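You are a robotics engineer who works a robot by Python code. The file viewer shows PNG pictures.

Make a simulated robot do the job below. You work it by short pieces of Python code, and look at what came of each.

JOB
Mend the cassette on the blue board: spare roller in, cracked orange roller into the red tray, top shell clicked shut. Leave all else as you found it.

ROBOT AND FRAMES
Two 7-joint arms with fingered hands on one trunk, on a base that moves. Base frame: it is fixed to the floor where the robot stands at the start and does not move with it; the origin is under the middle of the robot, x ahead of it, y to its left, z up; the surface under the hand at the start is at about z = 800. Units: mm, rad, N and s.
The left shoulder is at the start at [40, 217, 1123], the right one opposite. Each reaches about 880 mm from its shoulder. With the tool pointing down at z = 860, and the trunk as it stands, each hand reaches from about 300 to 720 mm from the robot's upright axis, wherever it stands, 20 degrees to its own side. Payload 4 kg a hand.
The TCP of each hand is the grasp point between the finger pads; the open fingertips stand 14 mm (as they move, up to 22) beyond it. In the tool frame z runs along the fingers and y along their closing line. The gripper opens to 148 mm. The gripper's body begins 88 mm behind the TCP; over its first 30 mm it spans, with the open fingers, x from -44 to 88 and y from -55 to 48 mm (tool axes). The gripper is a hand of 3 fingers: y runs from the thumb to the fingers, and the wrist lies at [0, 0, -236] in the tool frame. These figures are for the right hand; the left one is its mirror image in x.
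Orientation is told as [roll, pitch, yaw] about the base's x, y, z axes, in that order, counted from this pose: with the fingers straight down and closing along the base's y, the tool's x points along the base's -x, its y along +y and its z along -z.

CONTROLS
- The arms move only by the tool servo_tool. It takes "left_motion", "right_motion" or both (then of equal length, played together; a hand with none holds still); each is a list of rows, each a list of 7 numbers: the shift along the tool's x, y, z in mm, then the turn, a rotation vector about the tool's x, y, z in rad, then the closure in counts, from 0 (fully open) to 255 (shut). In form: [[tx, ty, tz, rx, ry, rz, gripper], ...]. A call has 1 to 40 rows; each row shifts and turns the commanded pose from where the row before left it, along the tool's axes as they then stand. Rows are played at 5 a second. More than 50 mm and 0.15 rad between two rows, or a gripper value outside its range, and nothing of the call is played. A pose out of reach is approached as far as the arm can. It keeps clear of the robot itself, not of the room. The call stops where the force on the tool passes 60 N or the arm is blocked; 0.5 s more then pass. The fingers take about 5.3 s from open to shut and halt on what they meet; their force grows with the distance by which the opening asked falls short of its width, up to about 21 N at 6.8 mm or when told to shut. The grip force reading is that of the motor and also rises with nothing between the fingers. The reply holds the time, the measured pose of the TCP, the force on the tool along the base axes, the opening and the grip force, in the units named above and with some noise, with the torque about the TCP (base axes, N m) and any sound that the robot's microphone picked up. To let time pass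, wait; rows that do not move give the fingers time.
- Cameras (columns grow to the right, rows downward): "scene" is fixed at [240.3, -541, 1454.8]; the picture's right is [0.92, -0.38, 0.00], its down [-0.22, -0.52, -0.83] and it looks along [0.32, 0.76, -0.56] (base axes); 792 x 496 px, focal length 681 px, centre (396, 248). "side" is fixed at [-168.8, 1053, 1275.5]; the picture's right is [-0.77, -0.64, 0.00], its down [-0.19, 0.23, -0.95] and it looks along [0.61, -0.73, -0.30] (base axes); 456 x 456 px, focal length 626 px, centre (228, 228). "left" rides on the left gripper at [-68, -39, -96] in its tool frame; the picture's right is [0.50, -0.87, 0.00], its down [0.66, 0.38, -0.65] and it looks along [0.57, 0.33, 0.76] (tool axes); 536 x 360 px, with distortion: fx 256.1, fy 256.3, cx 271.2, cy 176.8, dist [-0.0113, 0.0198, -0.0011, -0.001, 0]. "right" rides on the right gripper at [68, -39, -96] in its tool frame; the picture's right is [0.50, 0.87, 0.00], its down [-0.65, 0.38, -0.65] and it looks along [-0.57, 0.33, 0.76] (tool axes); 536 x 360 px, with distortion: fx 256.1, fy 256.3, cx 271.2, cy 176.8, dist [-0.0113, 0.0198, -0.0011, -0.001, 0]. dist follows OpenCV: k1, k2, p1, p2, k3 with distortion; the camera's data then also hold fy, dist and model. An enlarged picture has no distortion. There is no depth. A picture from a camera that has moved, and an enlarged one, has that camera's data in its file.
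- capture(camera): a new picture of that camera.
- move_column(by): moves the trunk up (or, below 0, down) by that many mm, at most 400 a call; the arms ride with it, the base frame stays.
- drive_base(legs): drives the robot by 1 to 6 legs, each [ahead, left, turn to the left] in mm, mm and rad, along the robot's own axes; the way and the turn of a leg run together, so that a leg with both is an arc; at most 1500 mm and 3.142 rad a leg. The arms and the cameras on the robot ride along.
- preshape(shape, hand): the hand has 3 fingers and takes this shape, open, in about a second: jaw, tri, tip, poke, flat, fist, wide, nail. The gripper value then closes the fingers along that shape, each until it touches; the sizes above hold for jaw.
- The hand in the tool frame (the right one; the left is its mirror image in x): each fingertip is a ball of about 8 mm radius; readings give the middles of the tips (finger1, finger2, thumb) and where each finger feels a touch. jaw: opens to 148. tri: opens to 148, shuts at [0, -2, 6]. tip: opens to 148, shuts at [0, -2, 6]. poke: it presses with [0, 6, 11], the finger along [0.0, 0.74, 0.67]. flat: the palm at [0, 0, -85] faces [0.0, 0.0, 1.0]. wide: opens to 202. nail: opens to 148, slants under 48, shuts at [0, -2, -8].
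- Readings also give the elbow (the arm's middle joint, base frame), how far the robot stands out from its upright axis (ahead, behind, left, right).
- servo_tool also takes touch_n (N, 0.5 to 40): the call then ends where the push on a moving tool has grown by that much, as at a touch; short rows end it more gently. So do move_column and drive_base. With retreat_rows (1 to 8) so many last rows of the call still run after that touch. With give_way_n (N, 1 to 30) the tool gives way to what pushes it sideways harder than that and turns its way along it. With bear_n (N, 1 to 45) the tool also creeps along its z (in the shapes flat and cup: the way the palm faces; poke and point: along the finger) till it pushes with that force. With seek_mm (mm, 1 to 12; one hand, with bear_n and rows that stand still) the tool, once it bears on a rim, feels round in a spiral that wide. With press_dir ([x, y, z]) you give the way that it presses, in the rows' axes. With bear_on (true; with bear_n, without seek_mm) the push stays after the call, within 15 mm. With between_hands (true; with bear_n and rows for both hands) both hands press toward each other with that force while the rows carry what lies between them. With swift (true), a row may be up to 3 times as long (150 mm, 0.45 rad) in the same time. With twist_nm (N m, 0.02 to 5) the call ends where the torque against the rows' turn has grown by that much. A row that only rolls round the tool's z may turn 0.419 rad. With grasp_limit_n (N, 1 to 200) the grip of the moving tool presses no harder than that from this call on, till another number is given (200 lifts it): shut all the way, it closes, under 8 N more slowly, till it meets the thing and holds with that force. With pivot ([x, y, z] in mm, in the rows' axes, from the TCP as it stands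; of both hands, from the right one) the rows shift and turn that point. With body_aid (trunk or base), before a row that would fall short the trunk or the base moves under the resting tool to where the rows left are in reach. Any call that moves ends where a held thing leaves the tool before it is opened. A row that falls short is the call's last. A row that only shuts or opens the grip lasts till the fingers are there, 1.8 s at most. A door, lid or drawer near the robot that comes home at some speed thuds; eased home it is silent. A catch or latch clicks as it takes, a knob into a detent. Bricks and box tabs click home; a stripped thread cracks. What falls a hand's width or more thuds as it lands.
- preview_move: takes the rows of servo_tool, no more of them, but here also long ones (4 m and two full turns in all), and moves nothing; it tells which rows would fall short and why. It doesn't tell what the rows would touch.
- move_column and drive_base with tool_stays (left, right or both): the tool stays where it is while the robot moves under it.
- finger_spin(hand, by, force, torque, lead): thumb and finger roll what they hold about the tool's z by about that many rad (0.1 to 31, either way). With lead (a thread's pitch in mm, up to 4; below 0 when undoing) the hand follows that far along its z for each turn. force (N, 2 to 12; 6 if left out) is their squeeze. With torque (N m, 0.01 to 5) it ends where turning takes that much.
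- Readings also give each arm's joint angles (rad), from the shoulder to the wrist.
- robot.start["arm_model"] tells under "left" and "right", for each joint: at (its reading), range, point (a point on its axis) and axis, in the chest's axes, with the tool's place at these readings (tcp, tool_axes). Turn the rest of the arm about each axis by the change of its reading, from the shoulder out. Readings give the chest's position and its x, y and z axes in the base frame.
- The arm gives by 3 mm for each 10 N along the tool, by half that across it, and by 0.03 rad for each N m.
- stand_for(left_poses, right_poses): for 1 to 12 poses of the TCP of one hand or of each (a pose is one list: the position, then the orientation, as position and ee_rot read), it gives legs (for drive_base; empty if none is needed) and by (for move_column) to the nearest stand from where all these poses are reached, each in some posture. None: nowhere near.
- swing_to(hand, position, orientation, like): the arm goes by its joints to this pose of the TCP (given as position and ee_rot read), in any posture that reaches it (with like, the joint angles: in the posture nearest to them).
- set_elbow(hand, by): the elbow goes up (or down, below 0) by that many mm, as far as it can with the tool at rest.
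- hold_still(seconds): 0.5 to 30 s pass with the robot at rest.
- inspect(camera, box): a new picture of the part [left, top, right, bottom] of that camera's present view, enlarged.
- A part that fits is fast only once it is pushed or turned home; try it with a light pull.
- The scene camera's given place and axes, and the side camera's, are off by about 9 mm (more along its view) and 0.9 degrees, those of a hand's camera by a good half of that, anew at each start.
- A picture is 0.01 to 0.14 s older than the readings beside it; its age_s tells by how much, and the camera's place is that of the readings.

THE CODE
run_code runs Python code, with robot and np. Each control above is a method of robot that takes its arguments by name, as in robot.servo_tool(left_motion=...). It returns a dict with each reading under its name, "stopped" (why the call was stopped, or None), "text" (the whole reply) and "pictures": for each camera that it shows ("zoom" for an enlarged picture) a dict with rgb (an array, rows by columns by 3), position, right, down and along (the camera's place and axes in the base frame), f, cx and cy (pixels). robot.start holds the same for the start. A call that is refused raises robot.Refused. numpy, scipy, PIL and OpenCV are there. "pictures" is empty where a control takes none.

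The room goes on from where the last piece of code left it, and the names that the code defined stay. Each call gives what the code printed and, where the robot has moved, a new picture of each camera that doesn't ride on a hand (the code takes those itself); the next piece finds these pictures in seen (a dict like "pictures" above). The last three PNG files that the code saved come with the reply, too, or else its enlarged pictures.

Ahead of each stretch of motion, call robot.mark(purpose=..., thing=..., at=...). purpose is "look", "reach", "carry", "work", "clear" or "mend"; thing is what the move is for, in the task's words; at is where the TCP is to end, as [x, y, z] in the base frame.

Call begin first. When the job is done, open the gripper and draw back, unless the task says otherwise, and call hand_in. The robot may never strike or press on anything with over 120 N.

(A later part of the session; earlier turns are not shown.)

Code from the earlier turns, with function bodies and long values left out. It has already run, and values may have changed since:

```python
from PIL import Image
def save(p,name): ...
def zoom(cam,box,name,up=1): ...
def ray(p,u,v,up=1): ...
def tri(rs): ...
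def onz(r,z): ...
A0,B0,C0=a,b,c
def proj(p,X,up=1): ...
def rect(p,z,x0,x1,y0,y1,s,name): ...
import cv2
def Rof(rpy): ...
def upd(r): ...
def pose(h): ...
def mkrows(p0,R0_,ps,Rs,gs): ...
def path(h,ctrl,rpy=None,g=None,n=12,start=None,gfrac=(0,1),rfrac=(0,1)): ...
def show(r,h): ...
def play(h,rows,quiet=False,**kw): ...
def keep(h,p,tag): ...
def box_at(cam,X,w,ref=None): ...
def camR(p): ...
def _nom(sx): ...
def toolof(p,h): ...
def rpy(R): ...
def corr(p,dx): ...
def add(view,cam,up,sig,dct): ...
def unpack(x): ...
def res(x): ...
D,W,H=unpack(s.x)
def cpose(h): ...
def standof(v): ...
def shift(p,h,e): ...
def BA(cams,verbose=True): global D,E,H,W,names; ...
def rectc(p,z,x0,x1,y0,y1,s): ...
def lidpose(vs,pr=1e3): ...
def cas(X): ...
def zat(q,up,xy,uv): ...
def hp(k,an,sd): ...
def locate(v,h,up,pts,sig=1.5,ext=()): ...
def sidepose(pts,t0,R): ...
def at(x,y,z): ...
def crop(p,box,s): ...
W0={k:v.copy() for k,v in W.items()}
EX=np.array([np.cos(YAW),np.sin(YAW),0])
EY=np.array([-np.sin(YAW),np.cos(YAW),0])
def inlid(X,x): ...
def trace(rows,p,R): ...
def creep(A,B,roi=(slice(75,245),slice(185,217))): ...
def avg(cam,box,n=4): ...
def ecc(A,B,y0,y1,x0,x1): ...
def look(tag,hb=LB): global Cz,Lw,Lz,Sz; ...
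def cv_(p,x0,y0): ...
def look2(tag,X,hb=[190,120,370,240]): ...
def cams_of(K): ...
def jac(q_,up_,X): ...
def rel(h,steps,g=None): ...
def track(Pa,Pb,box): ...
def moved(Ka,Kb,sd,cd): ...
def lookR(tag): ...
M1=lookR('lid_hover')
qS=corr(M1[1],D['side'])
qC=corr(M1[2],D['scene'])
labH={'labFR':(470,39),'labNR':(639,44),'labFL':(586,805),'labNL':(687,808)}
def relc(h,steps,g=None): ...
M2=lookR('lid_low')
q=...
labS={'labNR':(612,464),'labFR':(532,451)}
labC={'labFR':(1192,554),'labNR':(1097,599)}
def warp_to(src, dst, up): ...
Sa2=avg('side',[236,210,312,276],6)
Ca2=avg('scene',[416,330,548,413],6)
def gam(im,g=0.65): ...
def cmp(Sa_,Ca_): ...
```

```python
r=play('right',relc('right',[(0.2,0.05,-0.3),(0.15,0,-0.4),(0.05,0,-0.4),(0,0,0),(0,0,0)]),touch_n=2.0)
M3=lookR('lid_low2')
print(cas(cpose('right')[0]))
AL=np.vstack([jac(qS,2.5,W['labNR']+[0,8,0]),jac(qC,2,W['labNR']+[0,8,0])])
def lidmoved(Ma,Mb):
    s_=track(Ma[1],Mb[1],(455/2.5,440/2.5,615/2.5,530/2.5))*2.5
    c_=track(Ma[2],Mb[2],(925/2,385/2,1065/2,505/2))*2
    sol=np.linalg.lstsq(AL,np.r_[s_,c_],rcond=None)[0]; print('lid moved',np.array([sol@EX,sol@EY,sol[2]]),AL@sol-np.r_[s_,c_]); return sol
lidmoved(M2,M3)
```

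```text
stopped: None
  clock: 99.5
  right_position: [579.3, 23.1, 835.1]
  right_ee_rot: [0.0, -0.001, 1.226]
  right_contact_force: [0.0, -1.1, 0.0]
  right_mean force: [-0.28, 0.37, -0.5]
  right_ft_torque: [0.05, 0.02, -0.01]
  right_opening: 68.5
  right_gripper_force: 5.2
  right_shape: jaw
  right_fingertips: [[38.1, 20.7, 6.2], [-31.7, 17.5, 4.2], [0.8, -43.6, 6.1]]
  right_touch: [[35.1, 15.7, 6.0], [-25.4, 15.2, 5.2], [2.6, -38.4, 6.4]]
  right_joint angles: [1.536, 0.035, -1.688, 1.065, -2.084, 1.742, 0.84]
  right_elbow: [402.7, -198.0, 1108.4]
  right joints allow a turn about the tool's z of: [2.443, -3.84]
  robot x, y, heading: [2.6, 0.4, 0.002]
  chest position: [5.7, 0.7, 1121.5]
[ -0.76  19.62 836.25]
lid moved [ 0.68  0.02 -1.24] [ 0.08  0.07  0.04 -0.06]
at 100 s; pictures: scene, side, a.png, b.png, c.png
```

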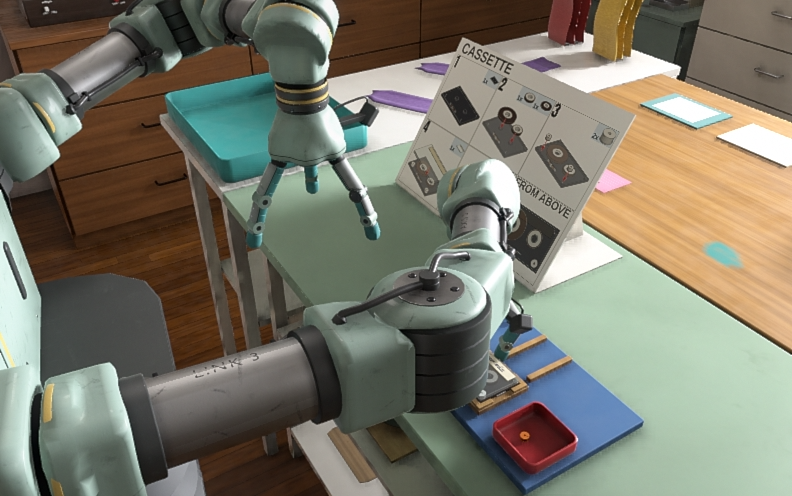

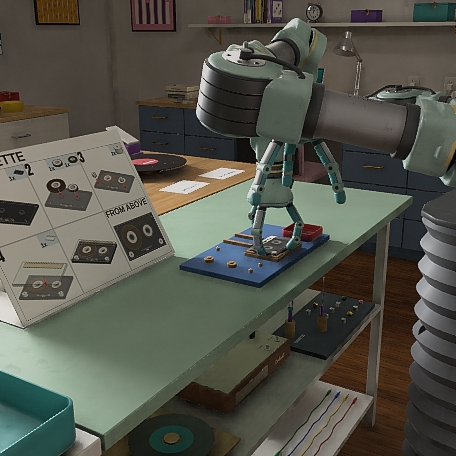

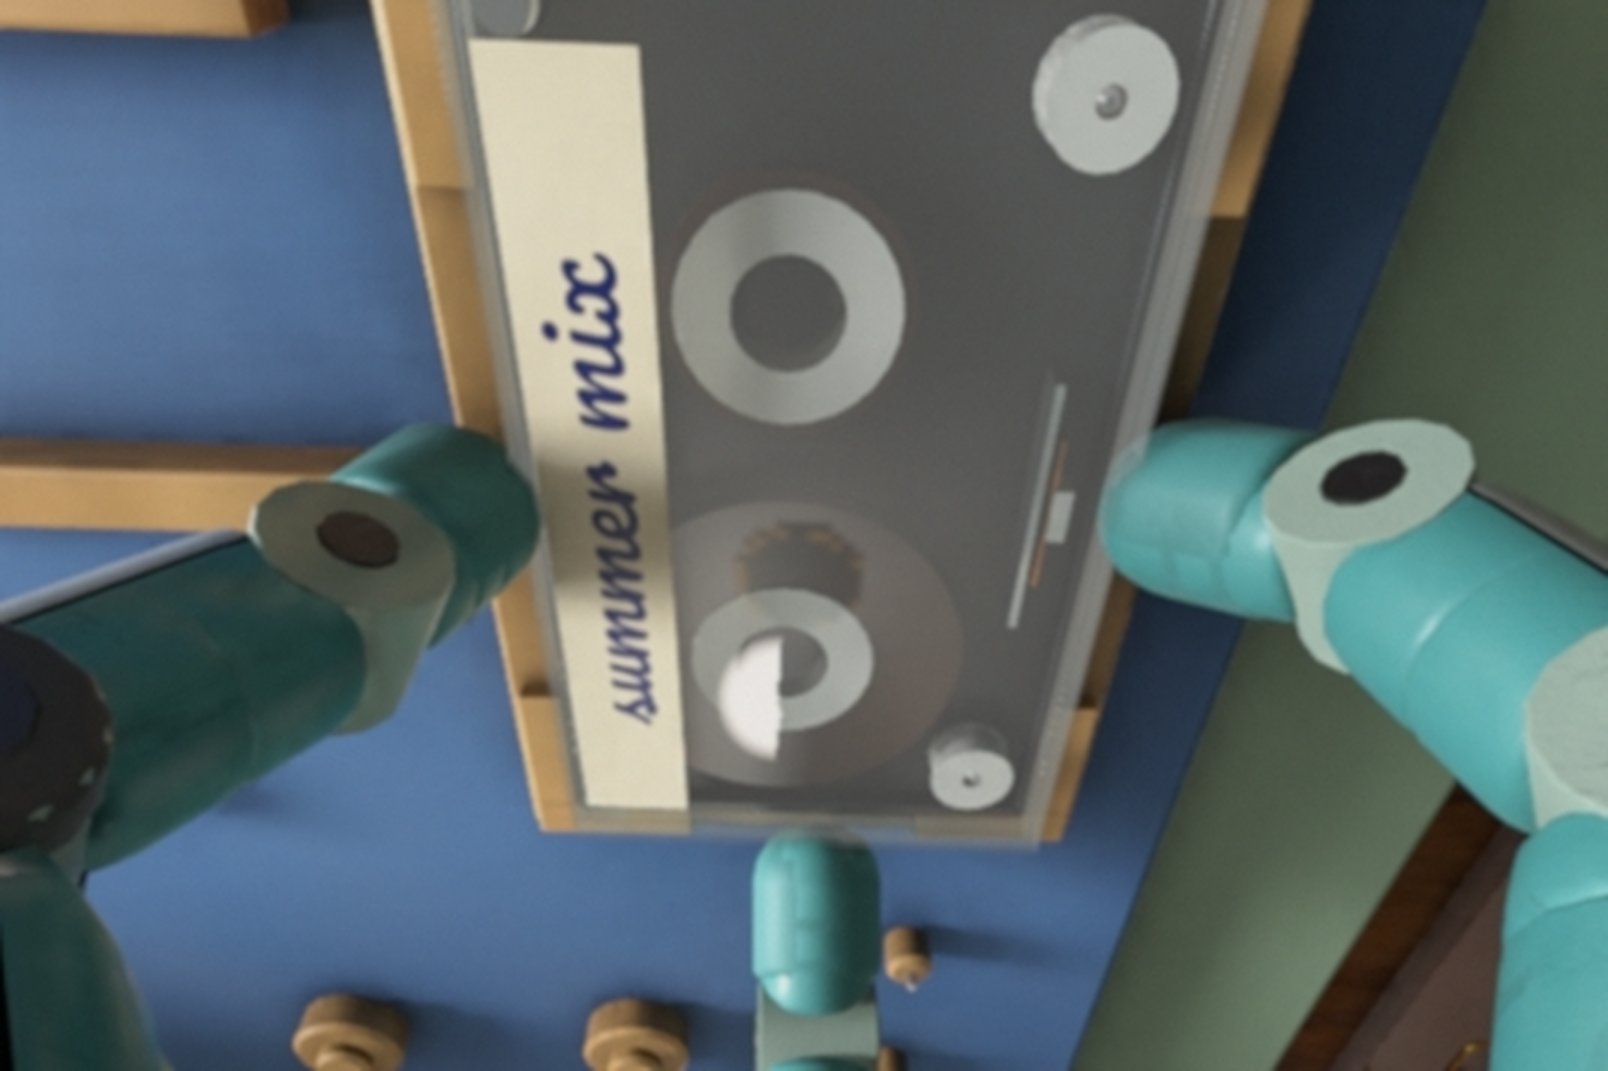

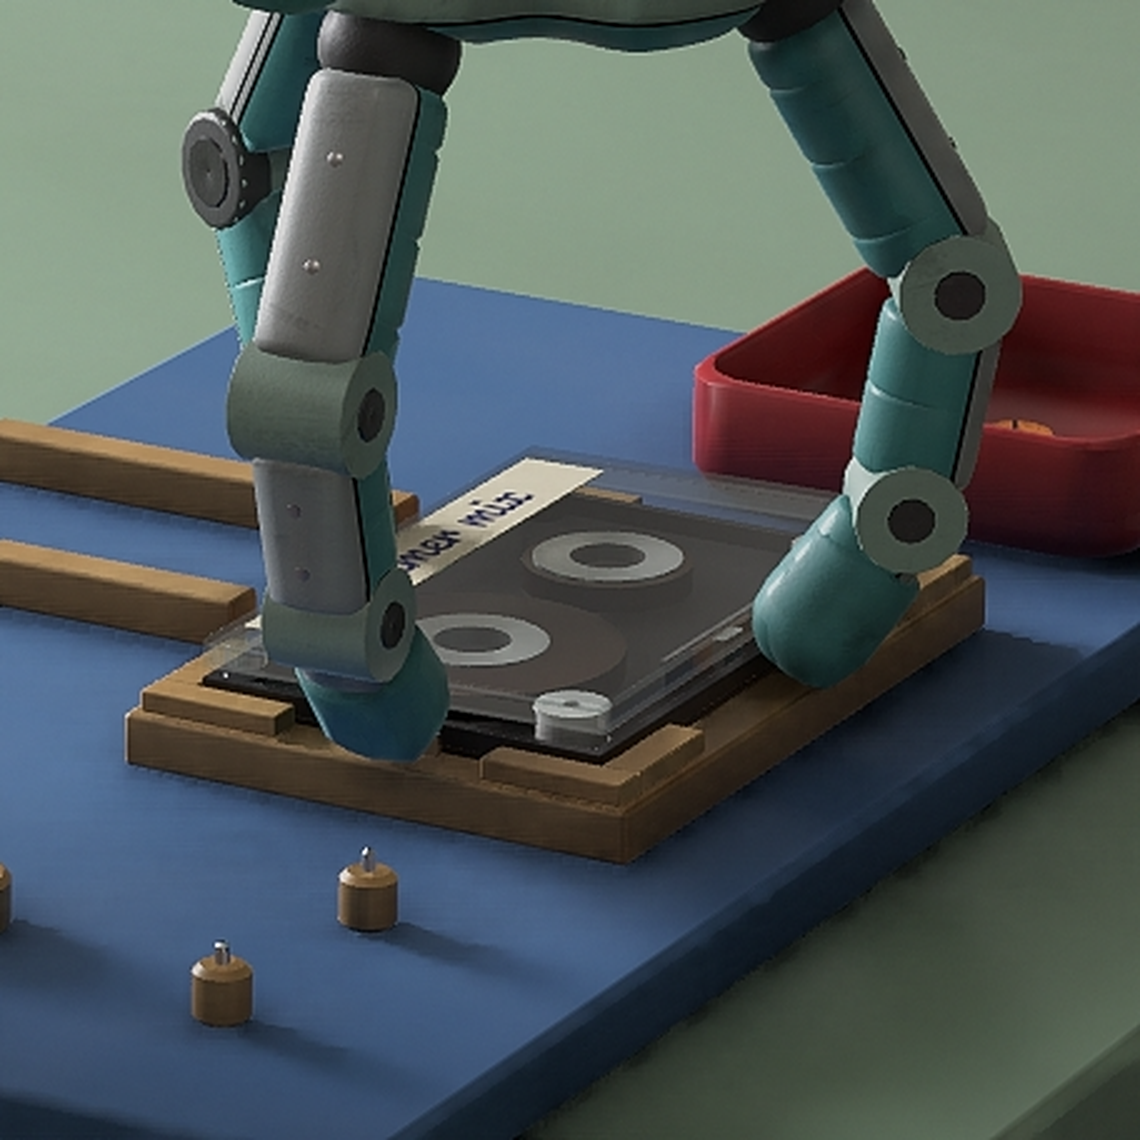

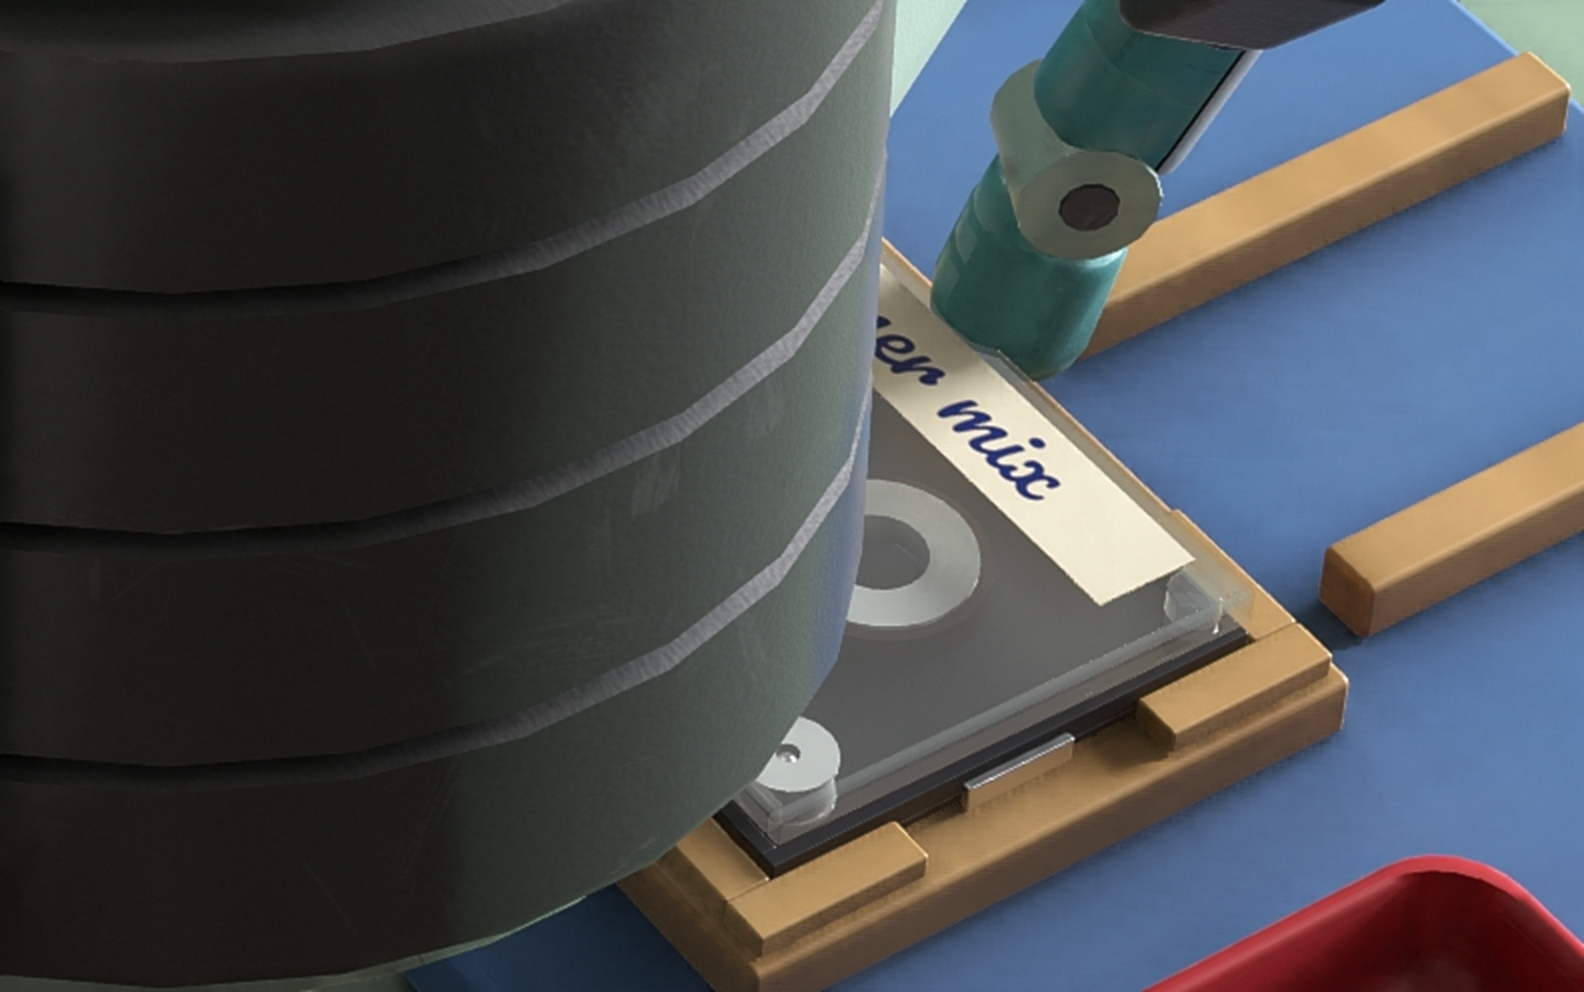

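```python
robot.mark(purpose="clear",thing="top shell",at=[float(v_) for v_ in at(-0.8,20.6,836.3)])
r=play('right',relc('right',[(0,0,0),(0,0,0)],g=116))
M4=lookR('lid_rel')
lidmoved(M2,M4)
```

```text
stopped: None
  clock: 100.8
  right_position: [579.3, 23.5, 834.6]
  right_ee_rot: [0.0, -0.001, 1.226]
  right_contact_force: [-0.2, 0.0, -0.1]
  right_mean force: [0.26, 0.03, 0.2]
  right_ft_torque: [-0.03, 0.02, -0.02]
  right_opening: 81.1
  right_gripper_force: 0.0
  right_shape: jaw
  right_fingertips: [[42.0, 25.2, 5.9], [-40.8, 23.4, 6.2], [-0.1, -49.2, 5.8]]
  right_joint angles: [1.536, 0.033, -1.688, 1.061, -2.084, 1.742, 0.838]
  right_elbow: [402.7, -198.0, 1108.4]
  right joints allow a turn about the tool's z of: [2.443, -3.84]
  robot x, y, heading: [2.6, 0.4, 0.002]
  chest position: [5.7, 0.7, 1121.5]
lid moved [ 1.07  0.3  -1.66] [-0.03 -0.03 -0.02  0.02]
at 101 s; pictures: scene, side, a.png, b.png, c.png
```

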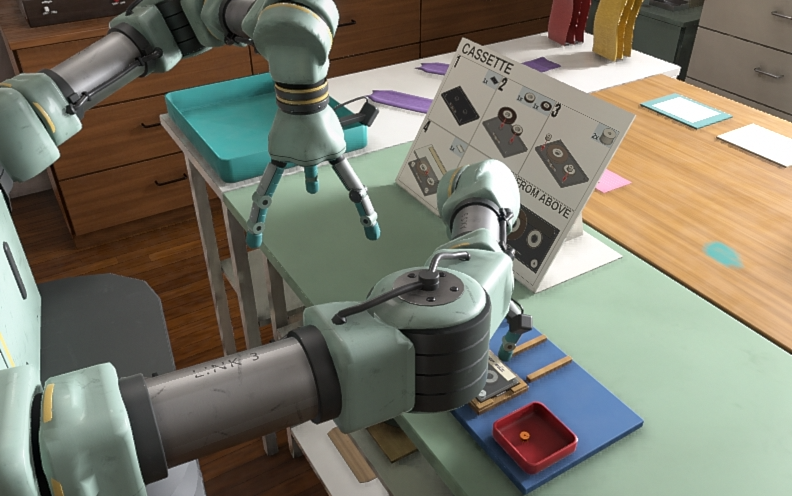

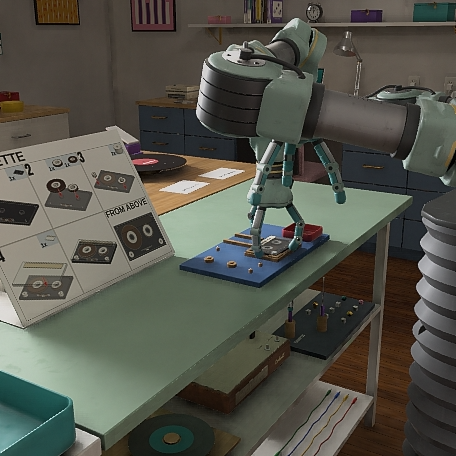

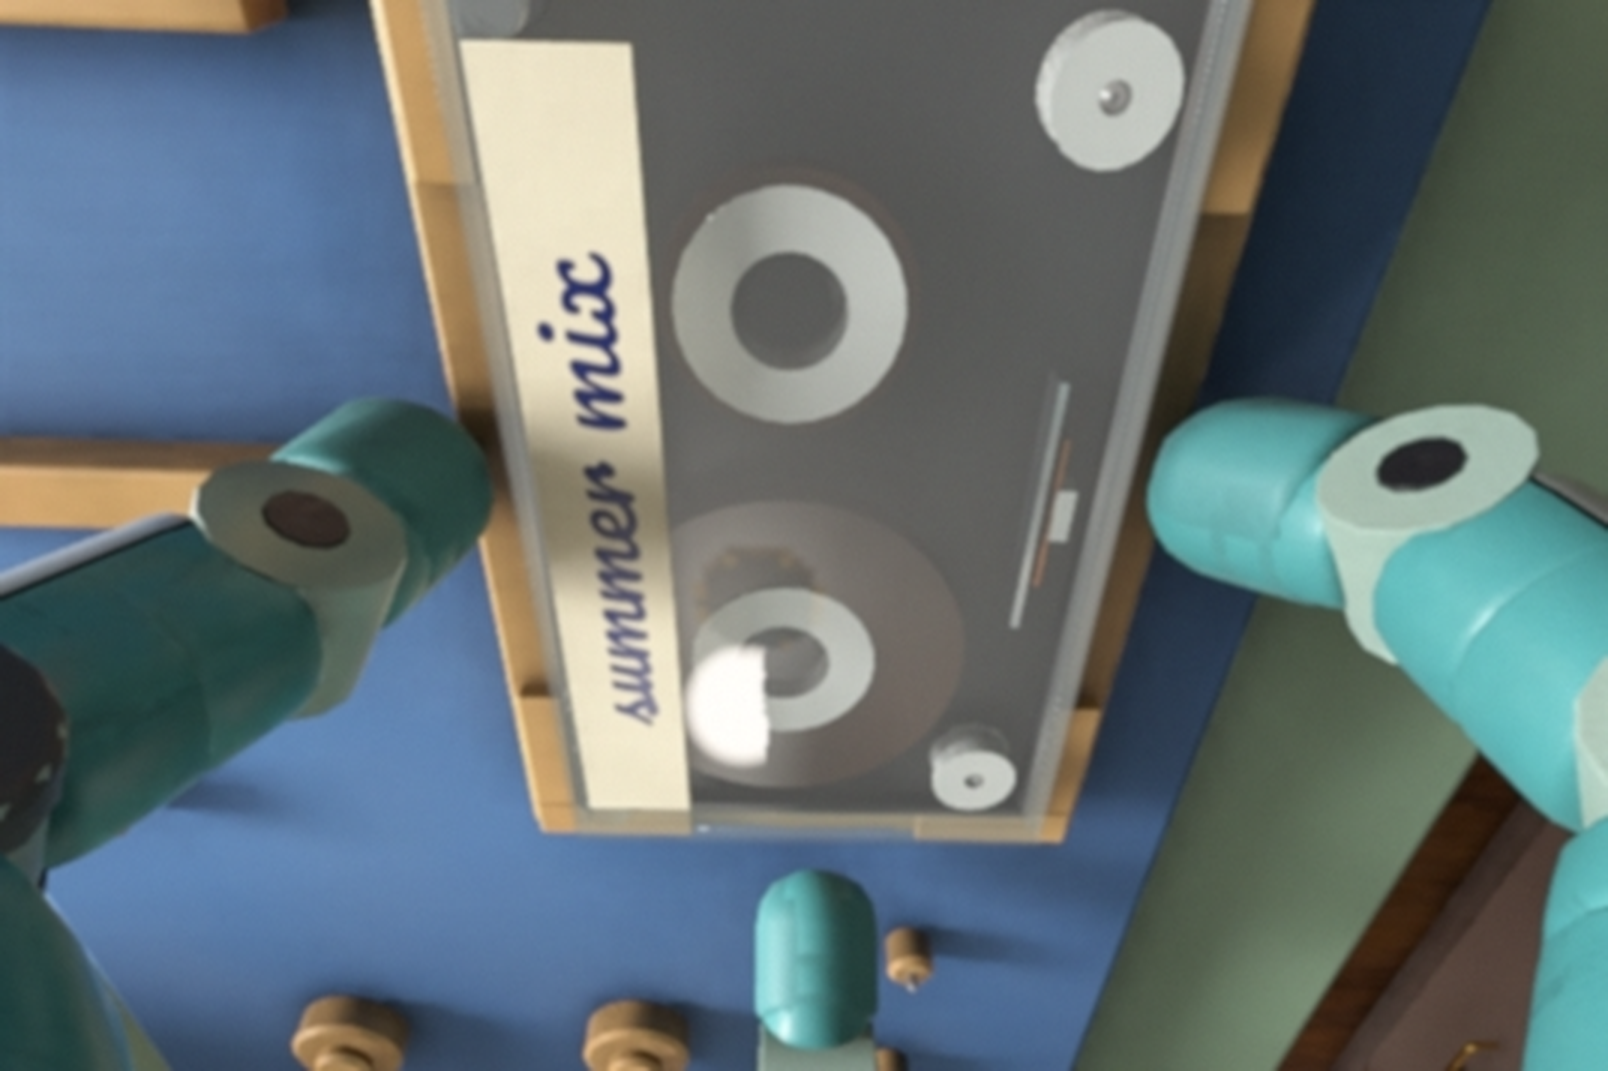

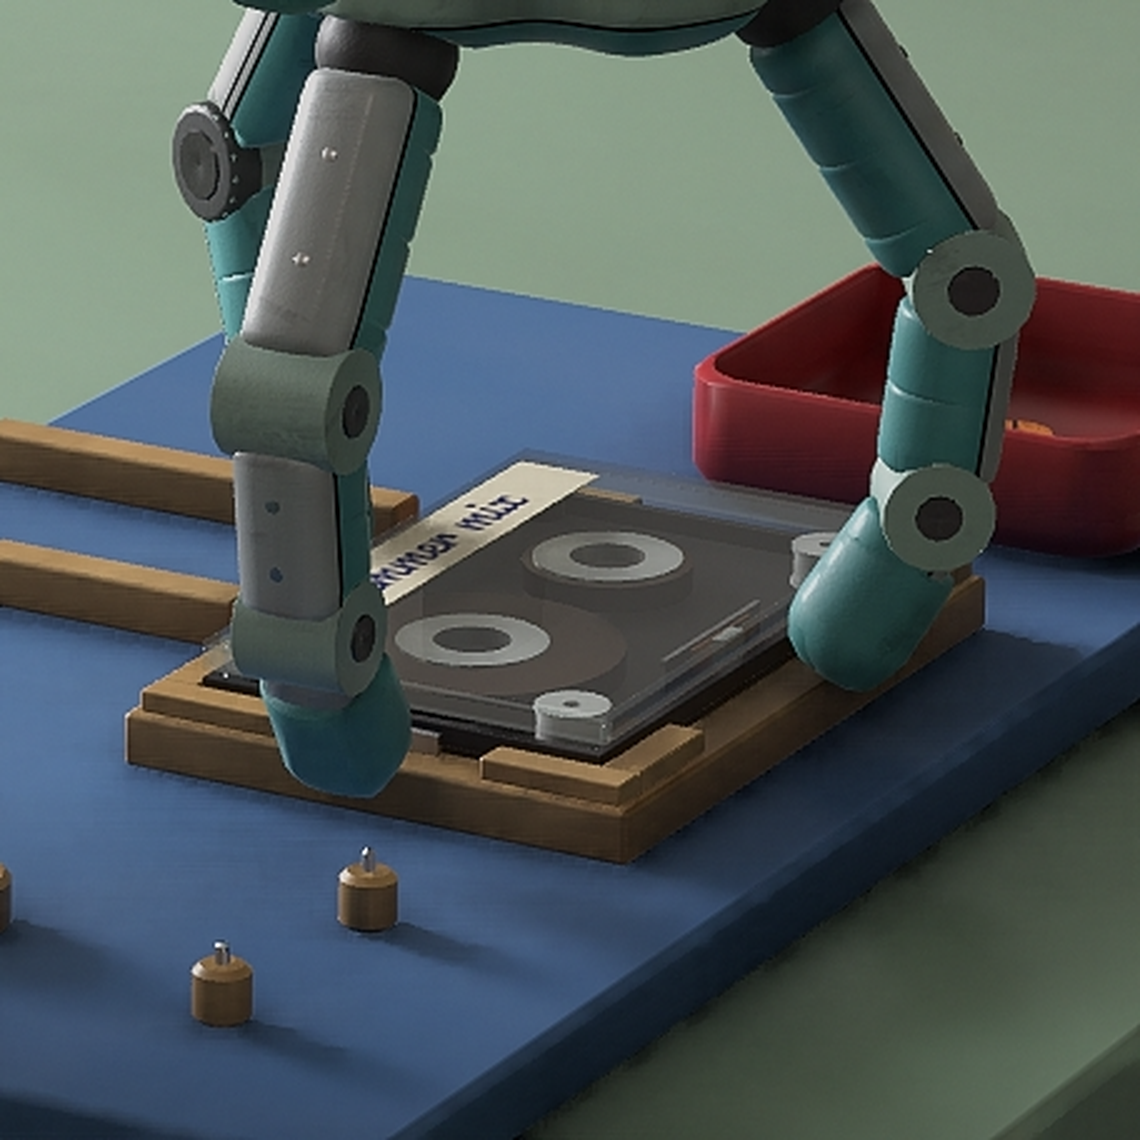

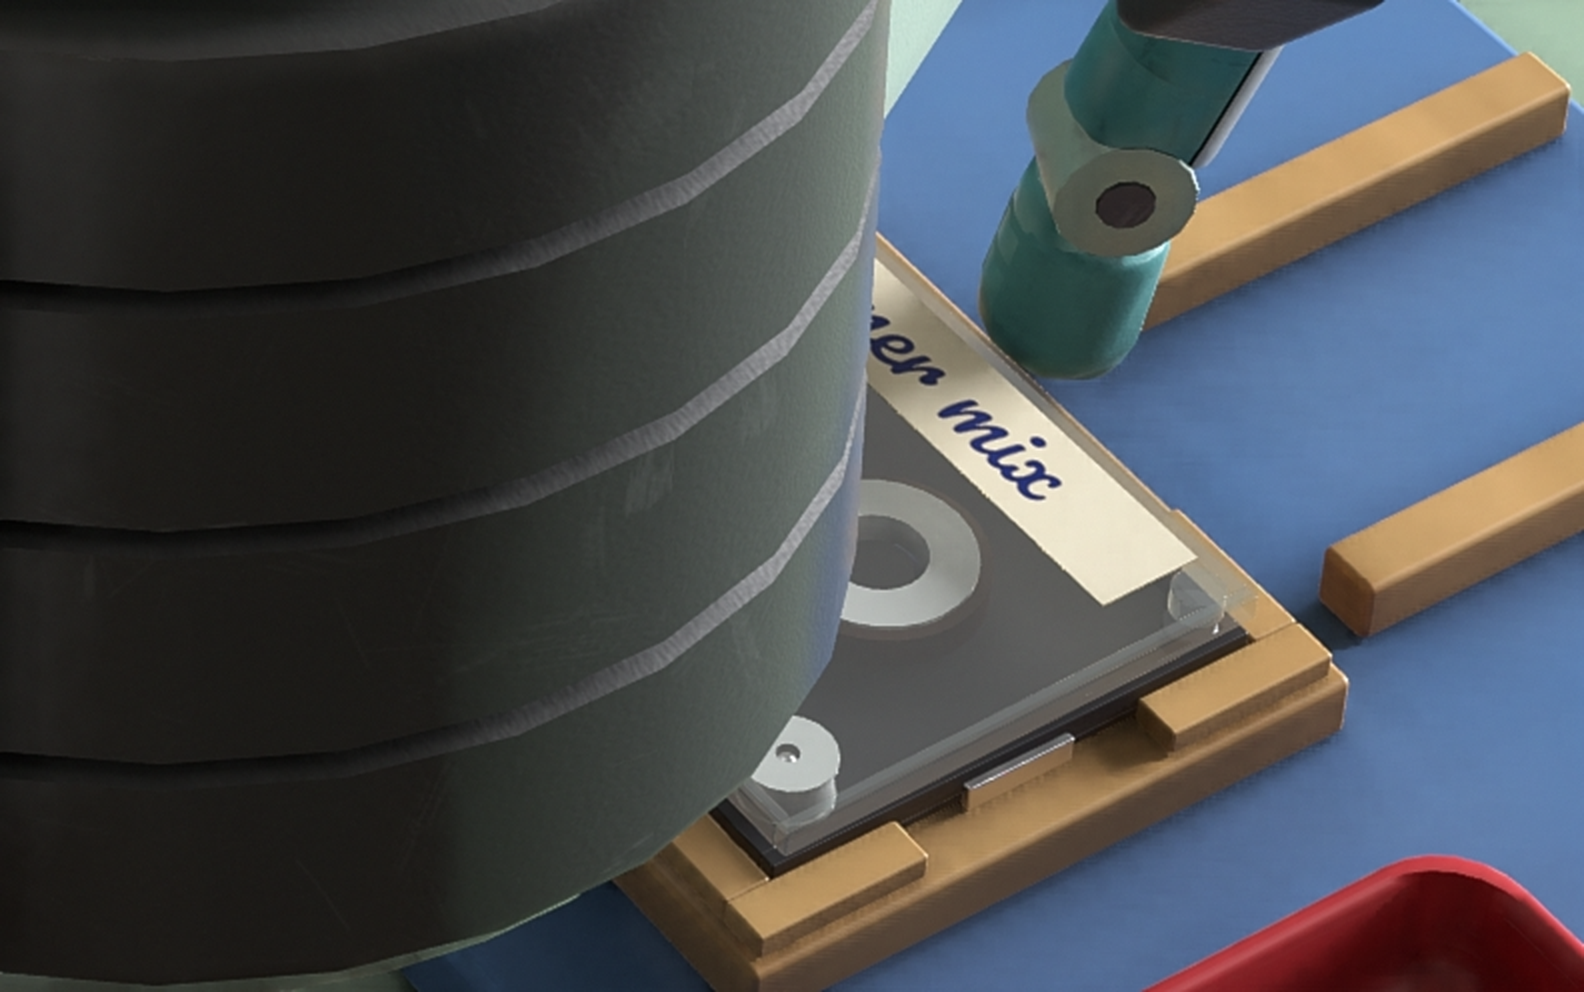

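```python
q,t,R=locate(M4[0],'right',3,{'hubS2':(790,312),'hubL2':(785,664),'white2':(974,780),'orange':(1115,97),'sh1':(1063,383),'sh2':(1016,626),'n6':(915,838),'cFL':(543,831)})
labH4={'labFR':(461,41),'labNR':(631,43),'labFL':(588,807),'labNL':(690,808)}
x=lidpose([(q,3,labH4),(qS,2.5,{'labNR':(602,475),'labFR':(522,462)}),(qC,2,{'labFR':(1198,559),'labNR':(1103,605)})])
x_rel=x; t_rel=t
Sa4=avg('side',[236,210,312,276],6); Ca4=avg('scene',[416,330,548,413],6); cmp(Sa4,Ca4)
```

```text
locate [ 0.31 -0.35 -0.6  -1.14  1.04 -0.16] rms 0.85 tcp [579.35  23.33 835.95] [ -0.68  20.85 835.95] [  -0.29    1.6  1227.57]
lid shift (x',y',z) [0.54 0.09 0.81] rot mrad [-2.06 -2.86 10.14] rms 1.08
at 101 s; pictures: a.png, b.png
```

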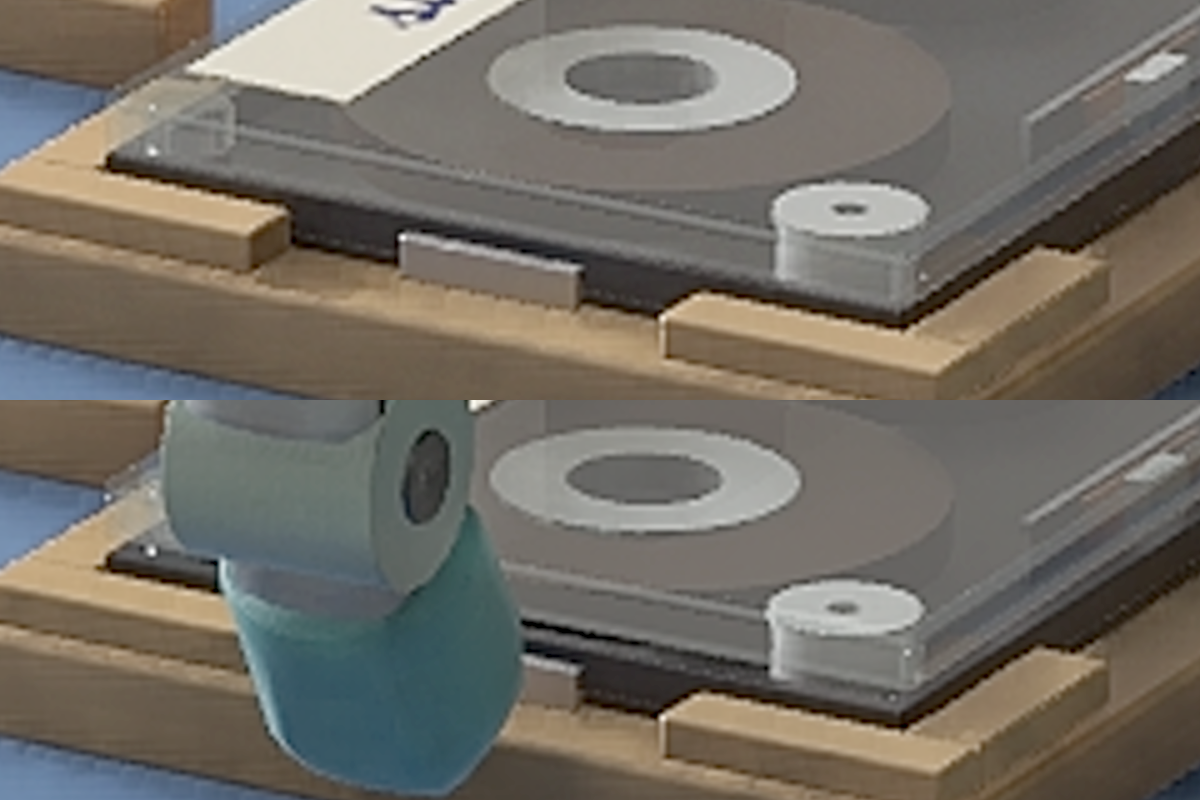

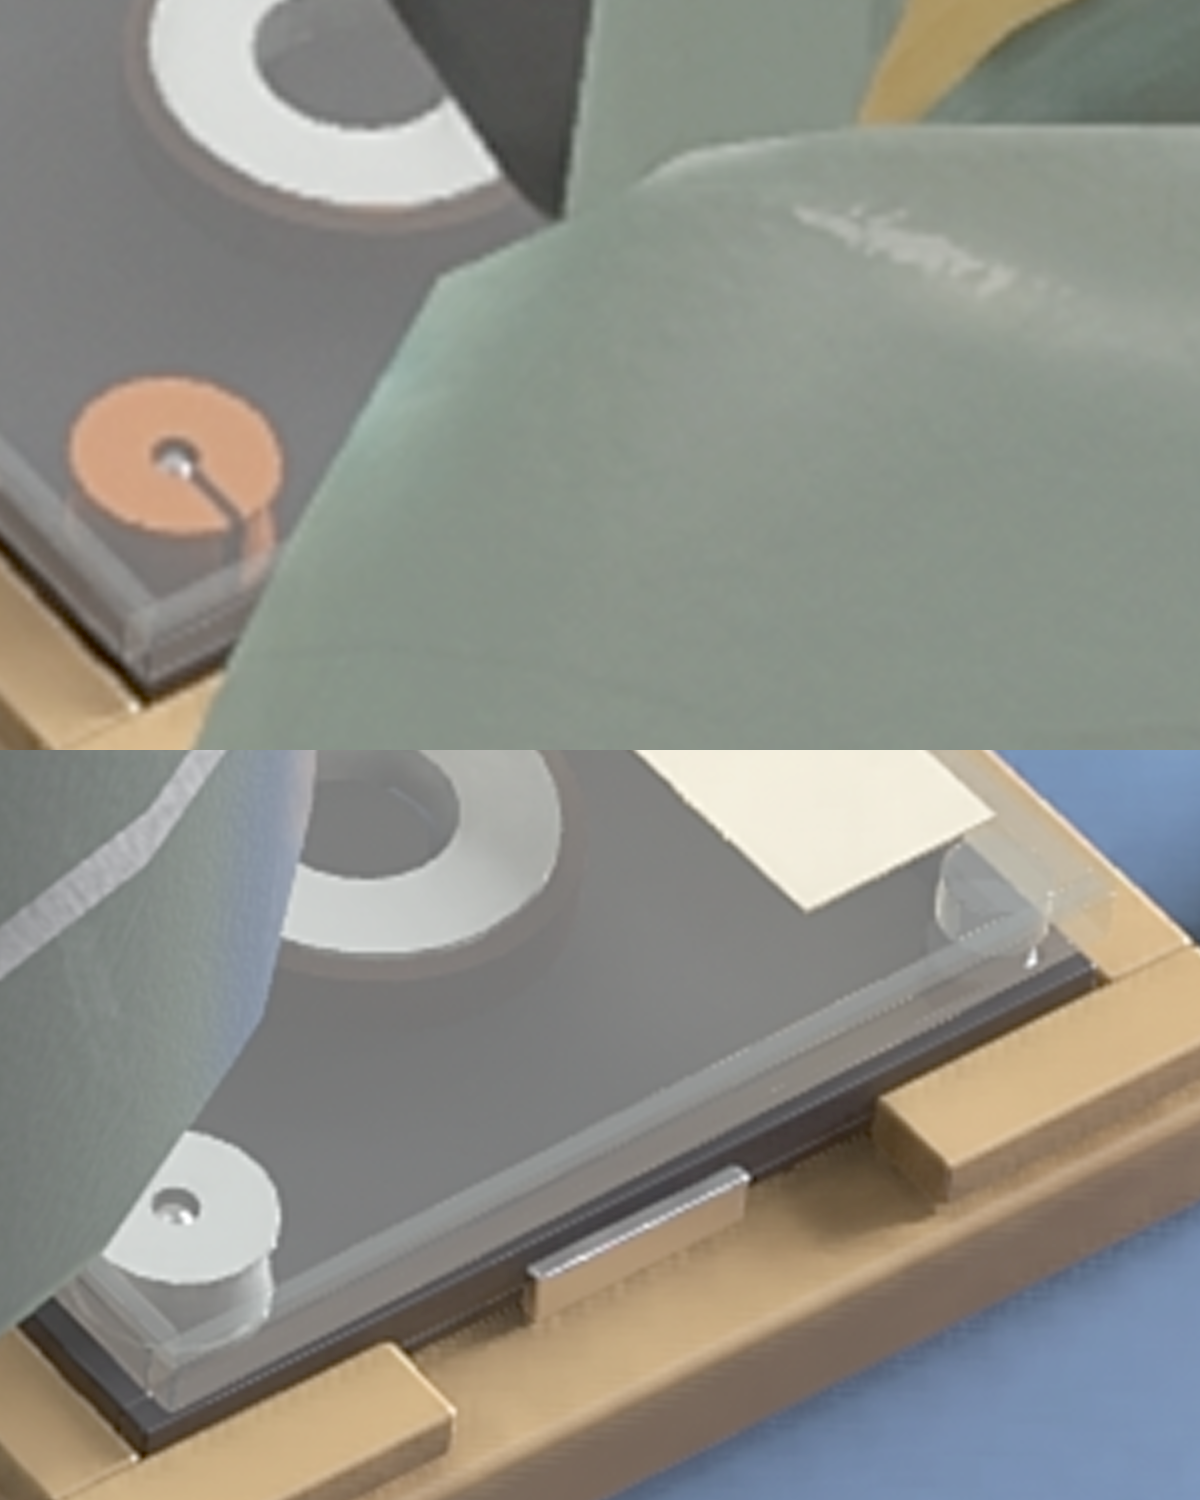

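```python
robot.mark(purpose="reach",thing="top shell",at=[float(v_) for v_ in at(0,0,848)])
ys=np.array([0,0,0,-1.0,-3.5,-7.5,-12,-16,-19,-20.4,-20.8,-20.8])
zs=np.array([3,8,13,16,17.5,18,17.8,17,15.8,14.5,13.3,12.3])
xs=-ys/20.8*0.5
gs=[116,116,116,126,136,146,156,166,176,186,186,186]
P_=np.c_[xs,ys,zs]; dP=np.diff(np.vstack([np.zeros(3),P_]),axis=0)
rows=relc('right',dP)
for r_,g_ in zip(rows,gs): r_[6]=g_
r=play('right',rows,grasp_limit_n=200)
M5=lookR('lid_above'); lidmoved(M2,M5) ; print(cas(cpose('right')[0]))
```

```text
stopped: None
  clock: 103.7
  right_position: [583.7, 2.7, 848.0]
  right_ee_rot: [0.0, -0.001, 1.226]
  right_contact_force: [0.3, 0.1, 0.2]
  right_ft_torque: [0.01, 0.0, 0.0]
  right_opening: 40.0
  right_gripper_force: 0.0
  right_shape: jaw
  right_fingertips: [[25.1, 13.0, 5.6], [-24.2, 12.7, 4.8], [0.4, -28.0, 5.8]]
  right_joint angles: [1.536, 0.086, -1.649, 1.101, -2.124, 1.784, 0.806]
  right_elbow: [407.3, -217.4, 1110.4]
  right joints allow a turn about the tool's z of: [2.443, -3.84]
  robot x, y, heading: [2.6, 0.4, 0.002]
  chest position: [6.2, 0.6, 1125.0]
lid moved [ 4.18 -8.92 -5.14] [ 3.91  3.72  2.2  -3.22]
[ -0.21  -0.04 848.5 ]
at 104 s; pictures: scene, side, a.png, b.png, c.png
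```

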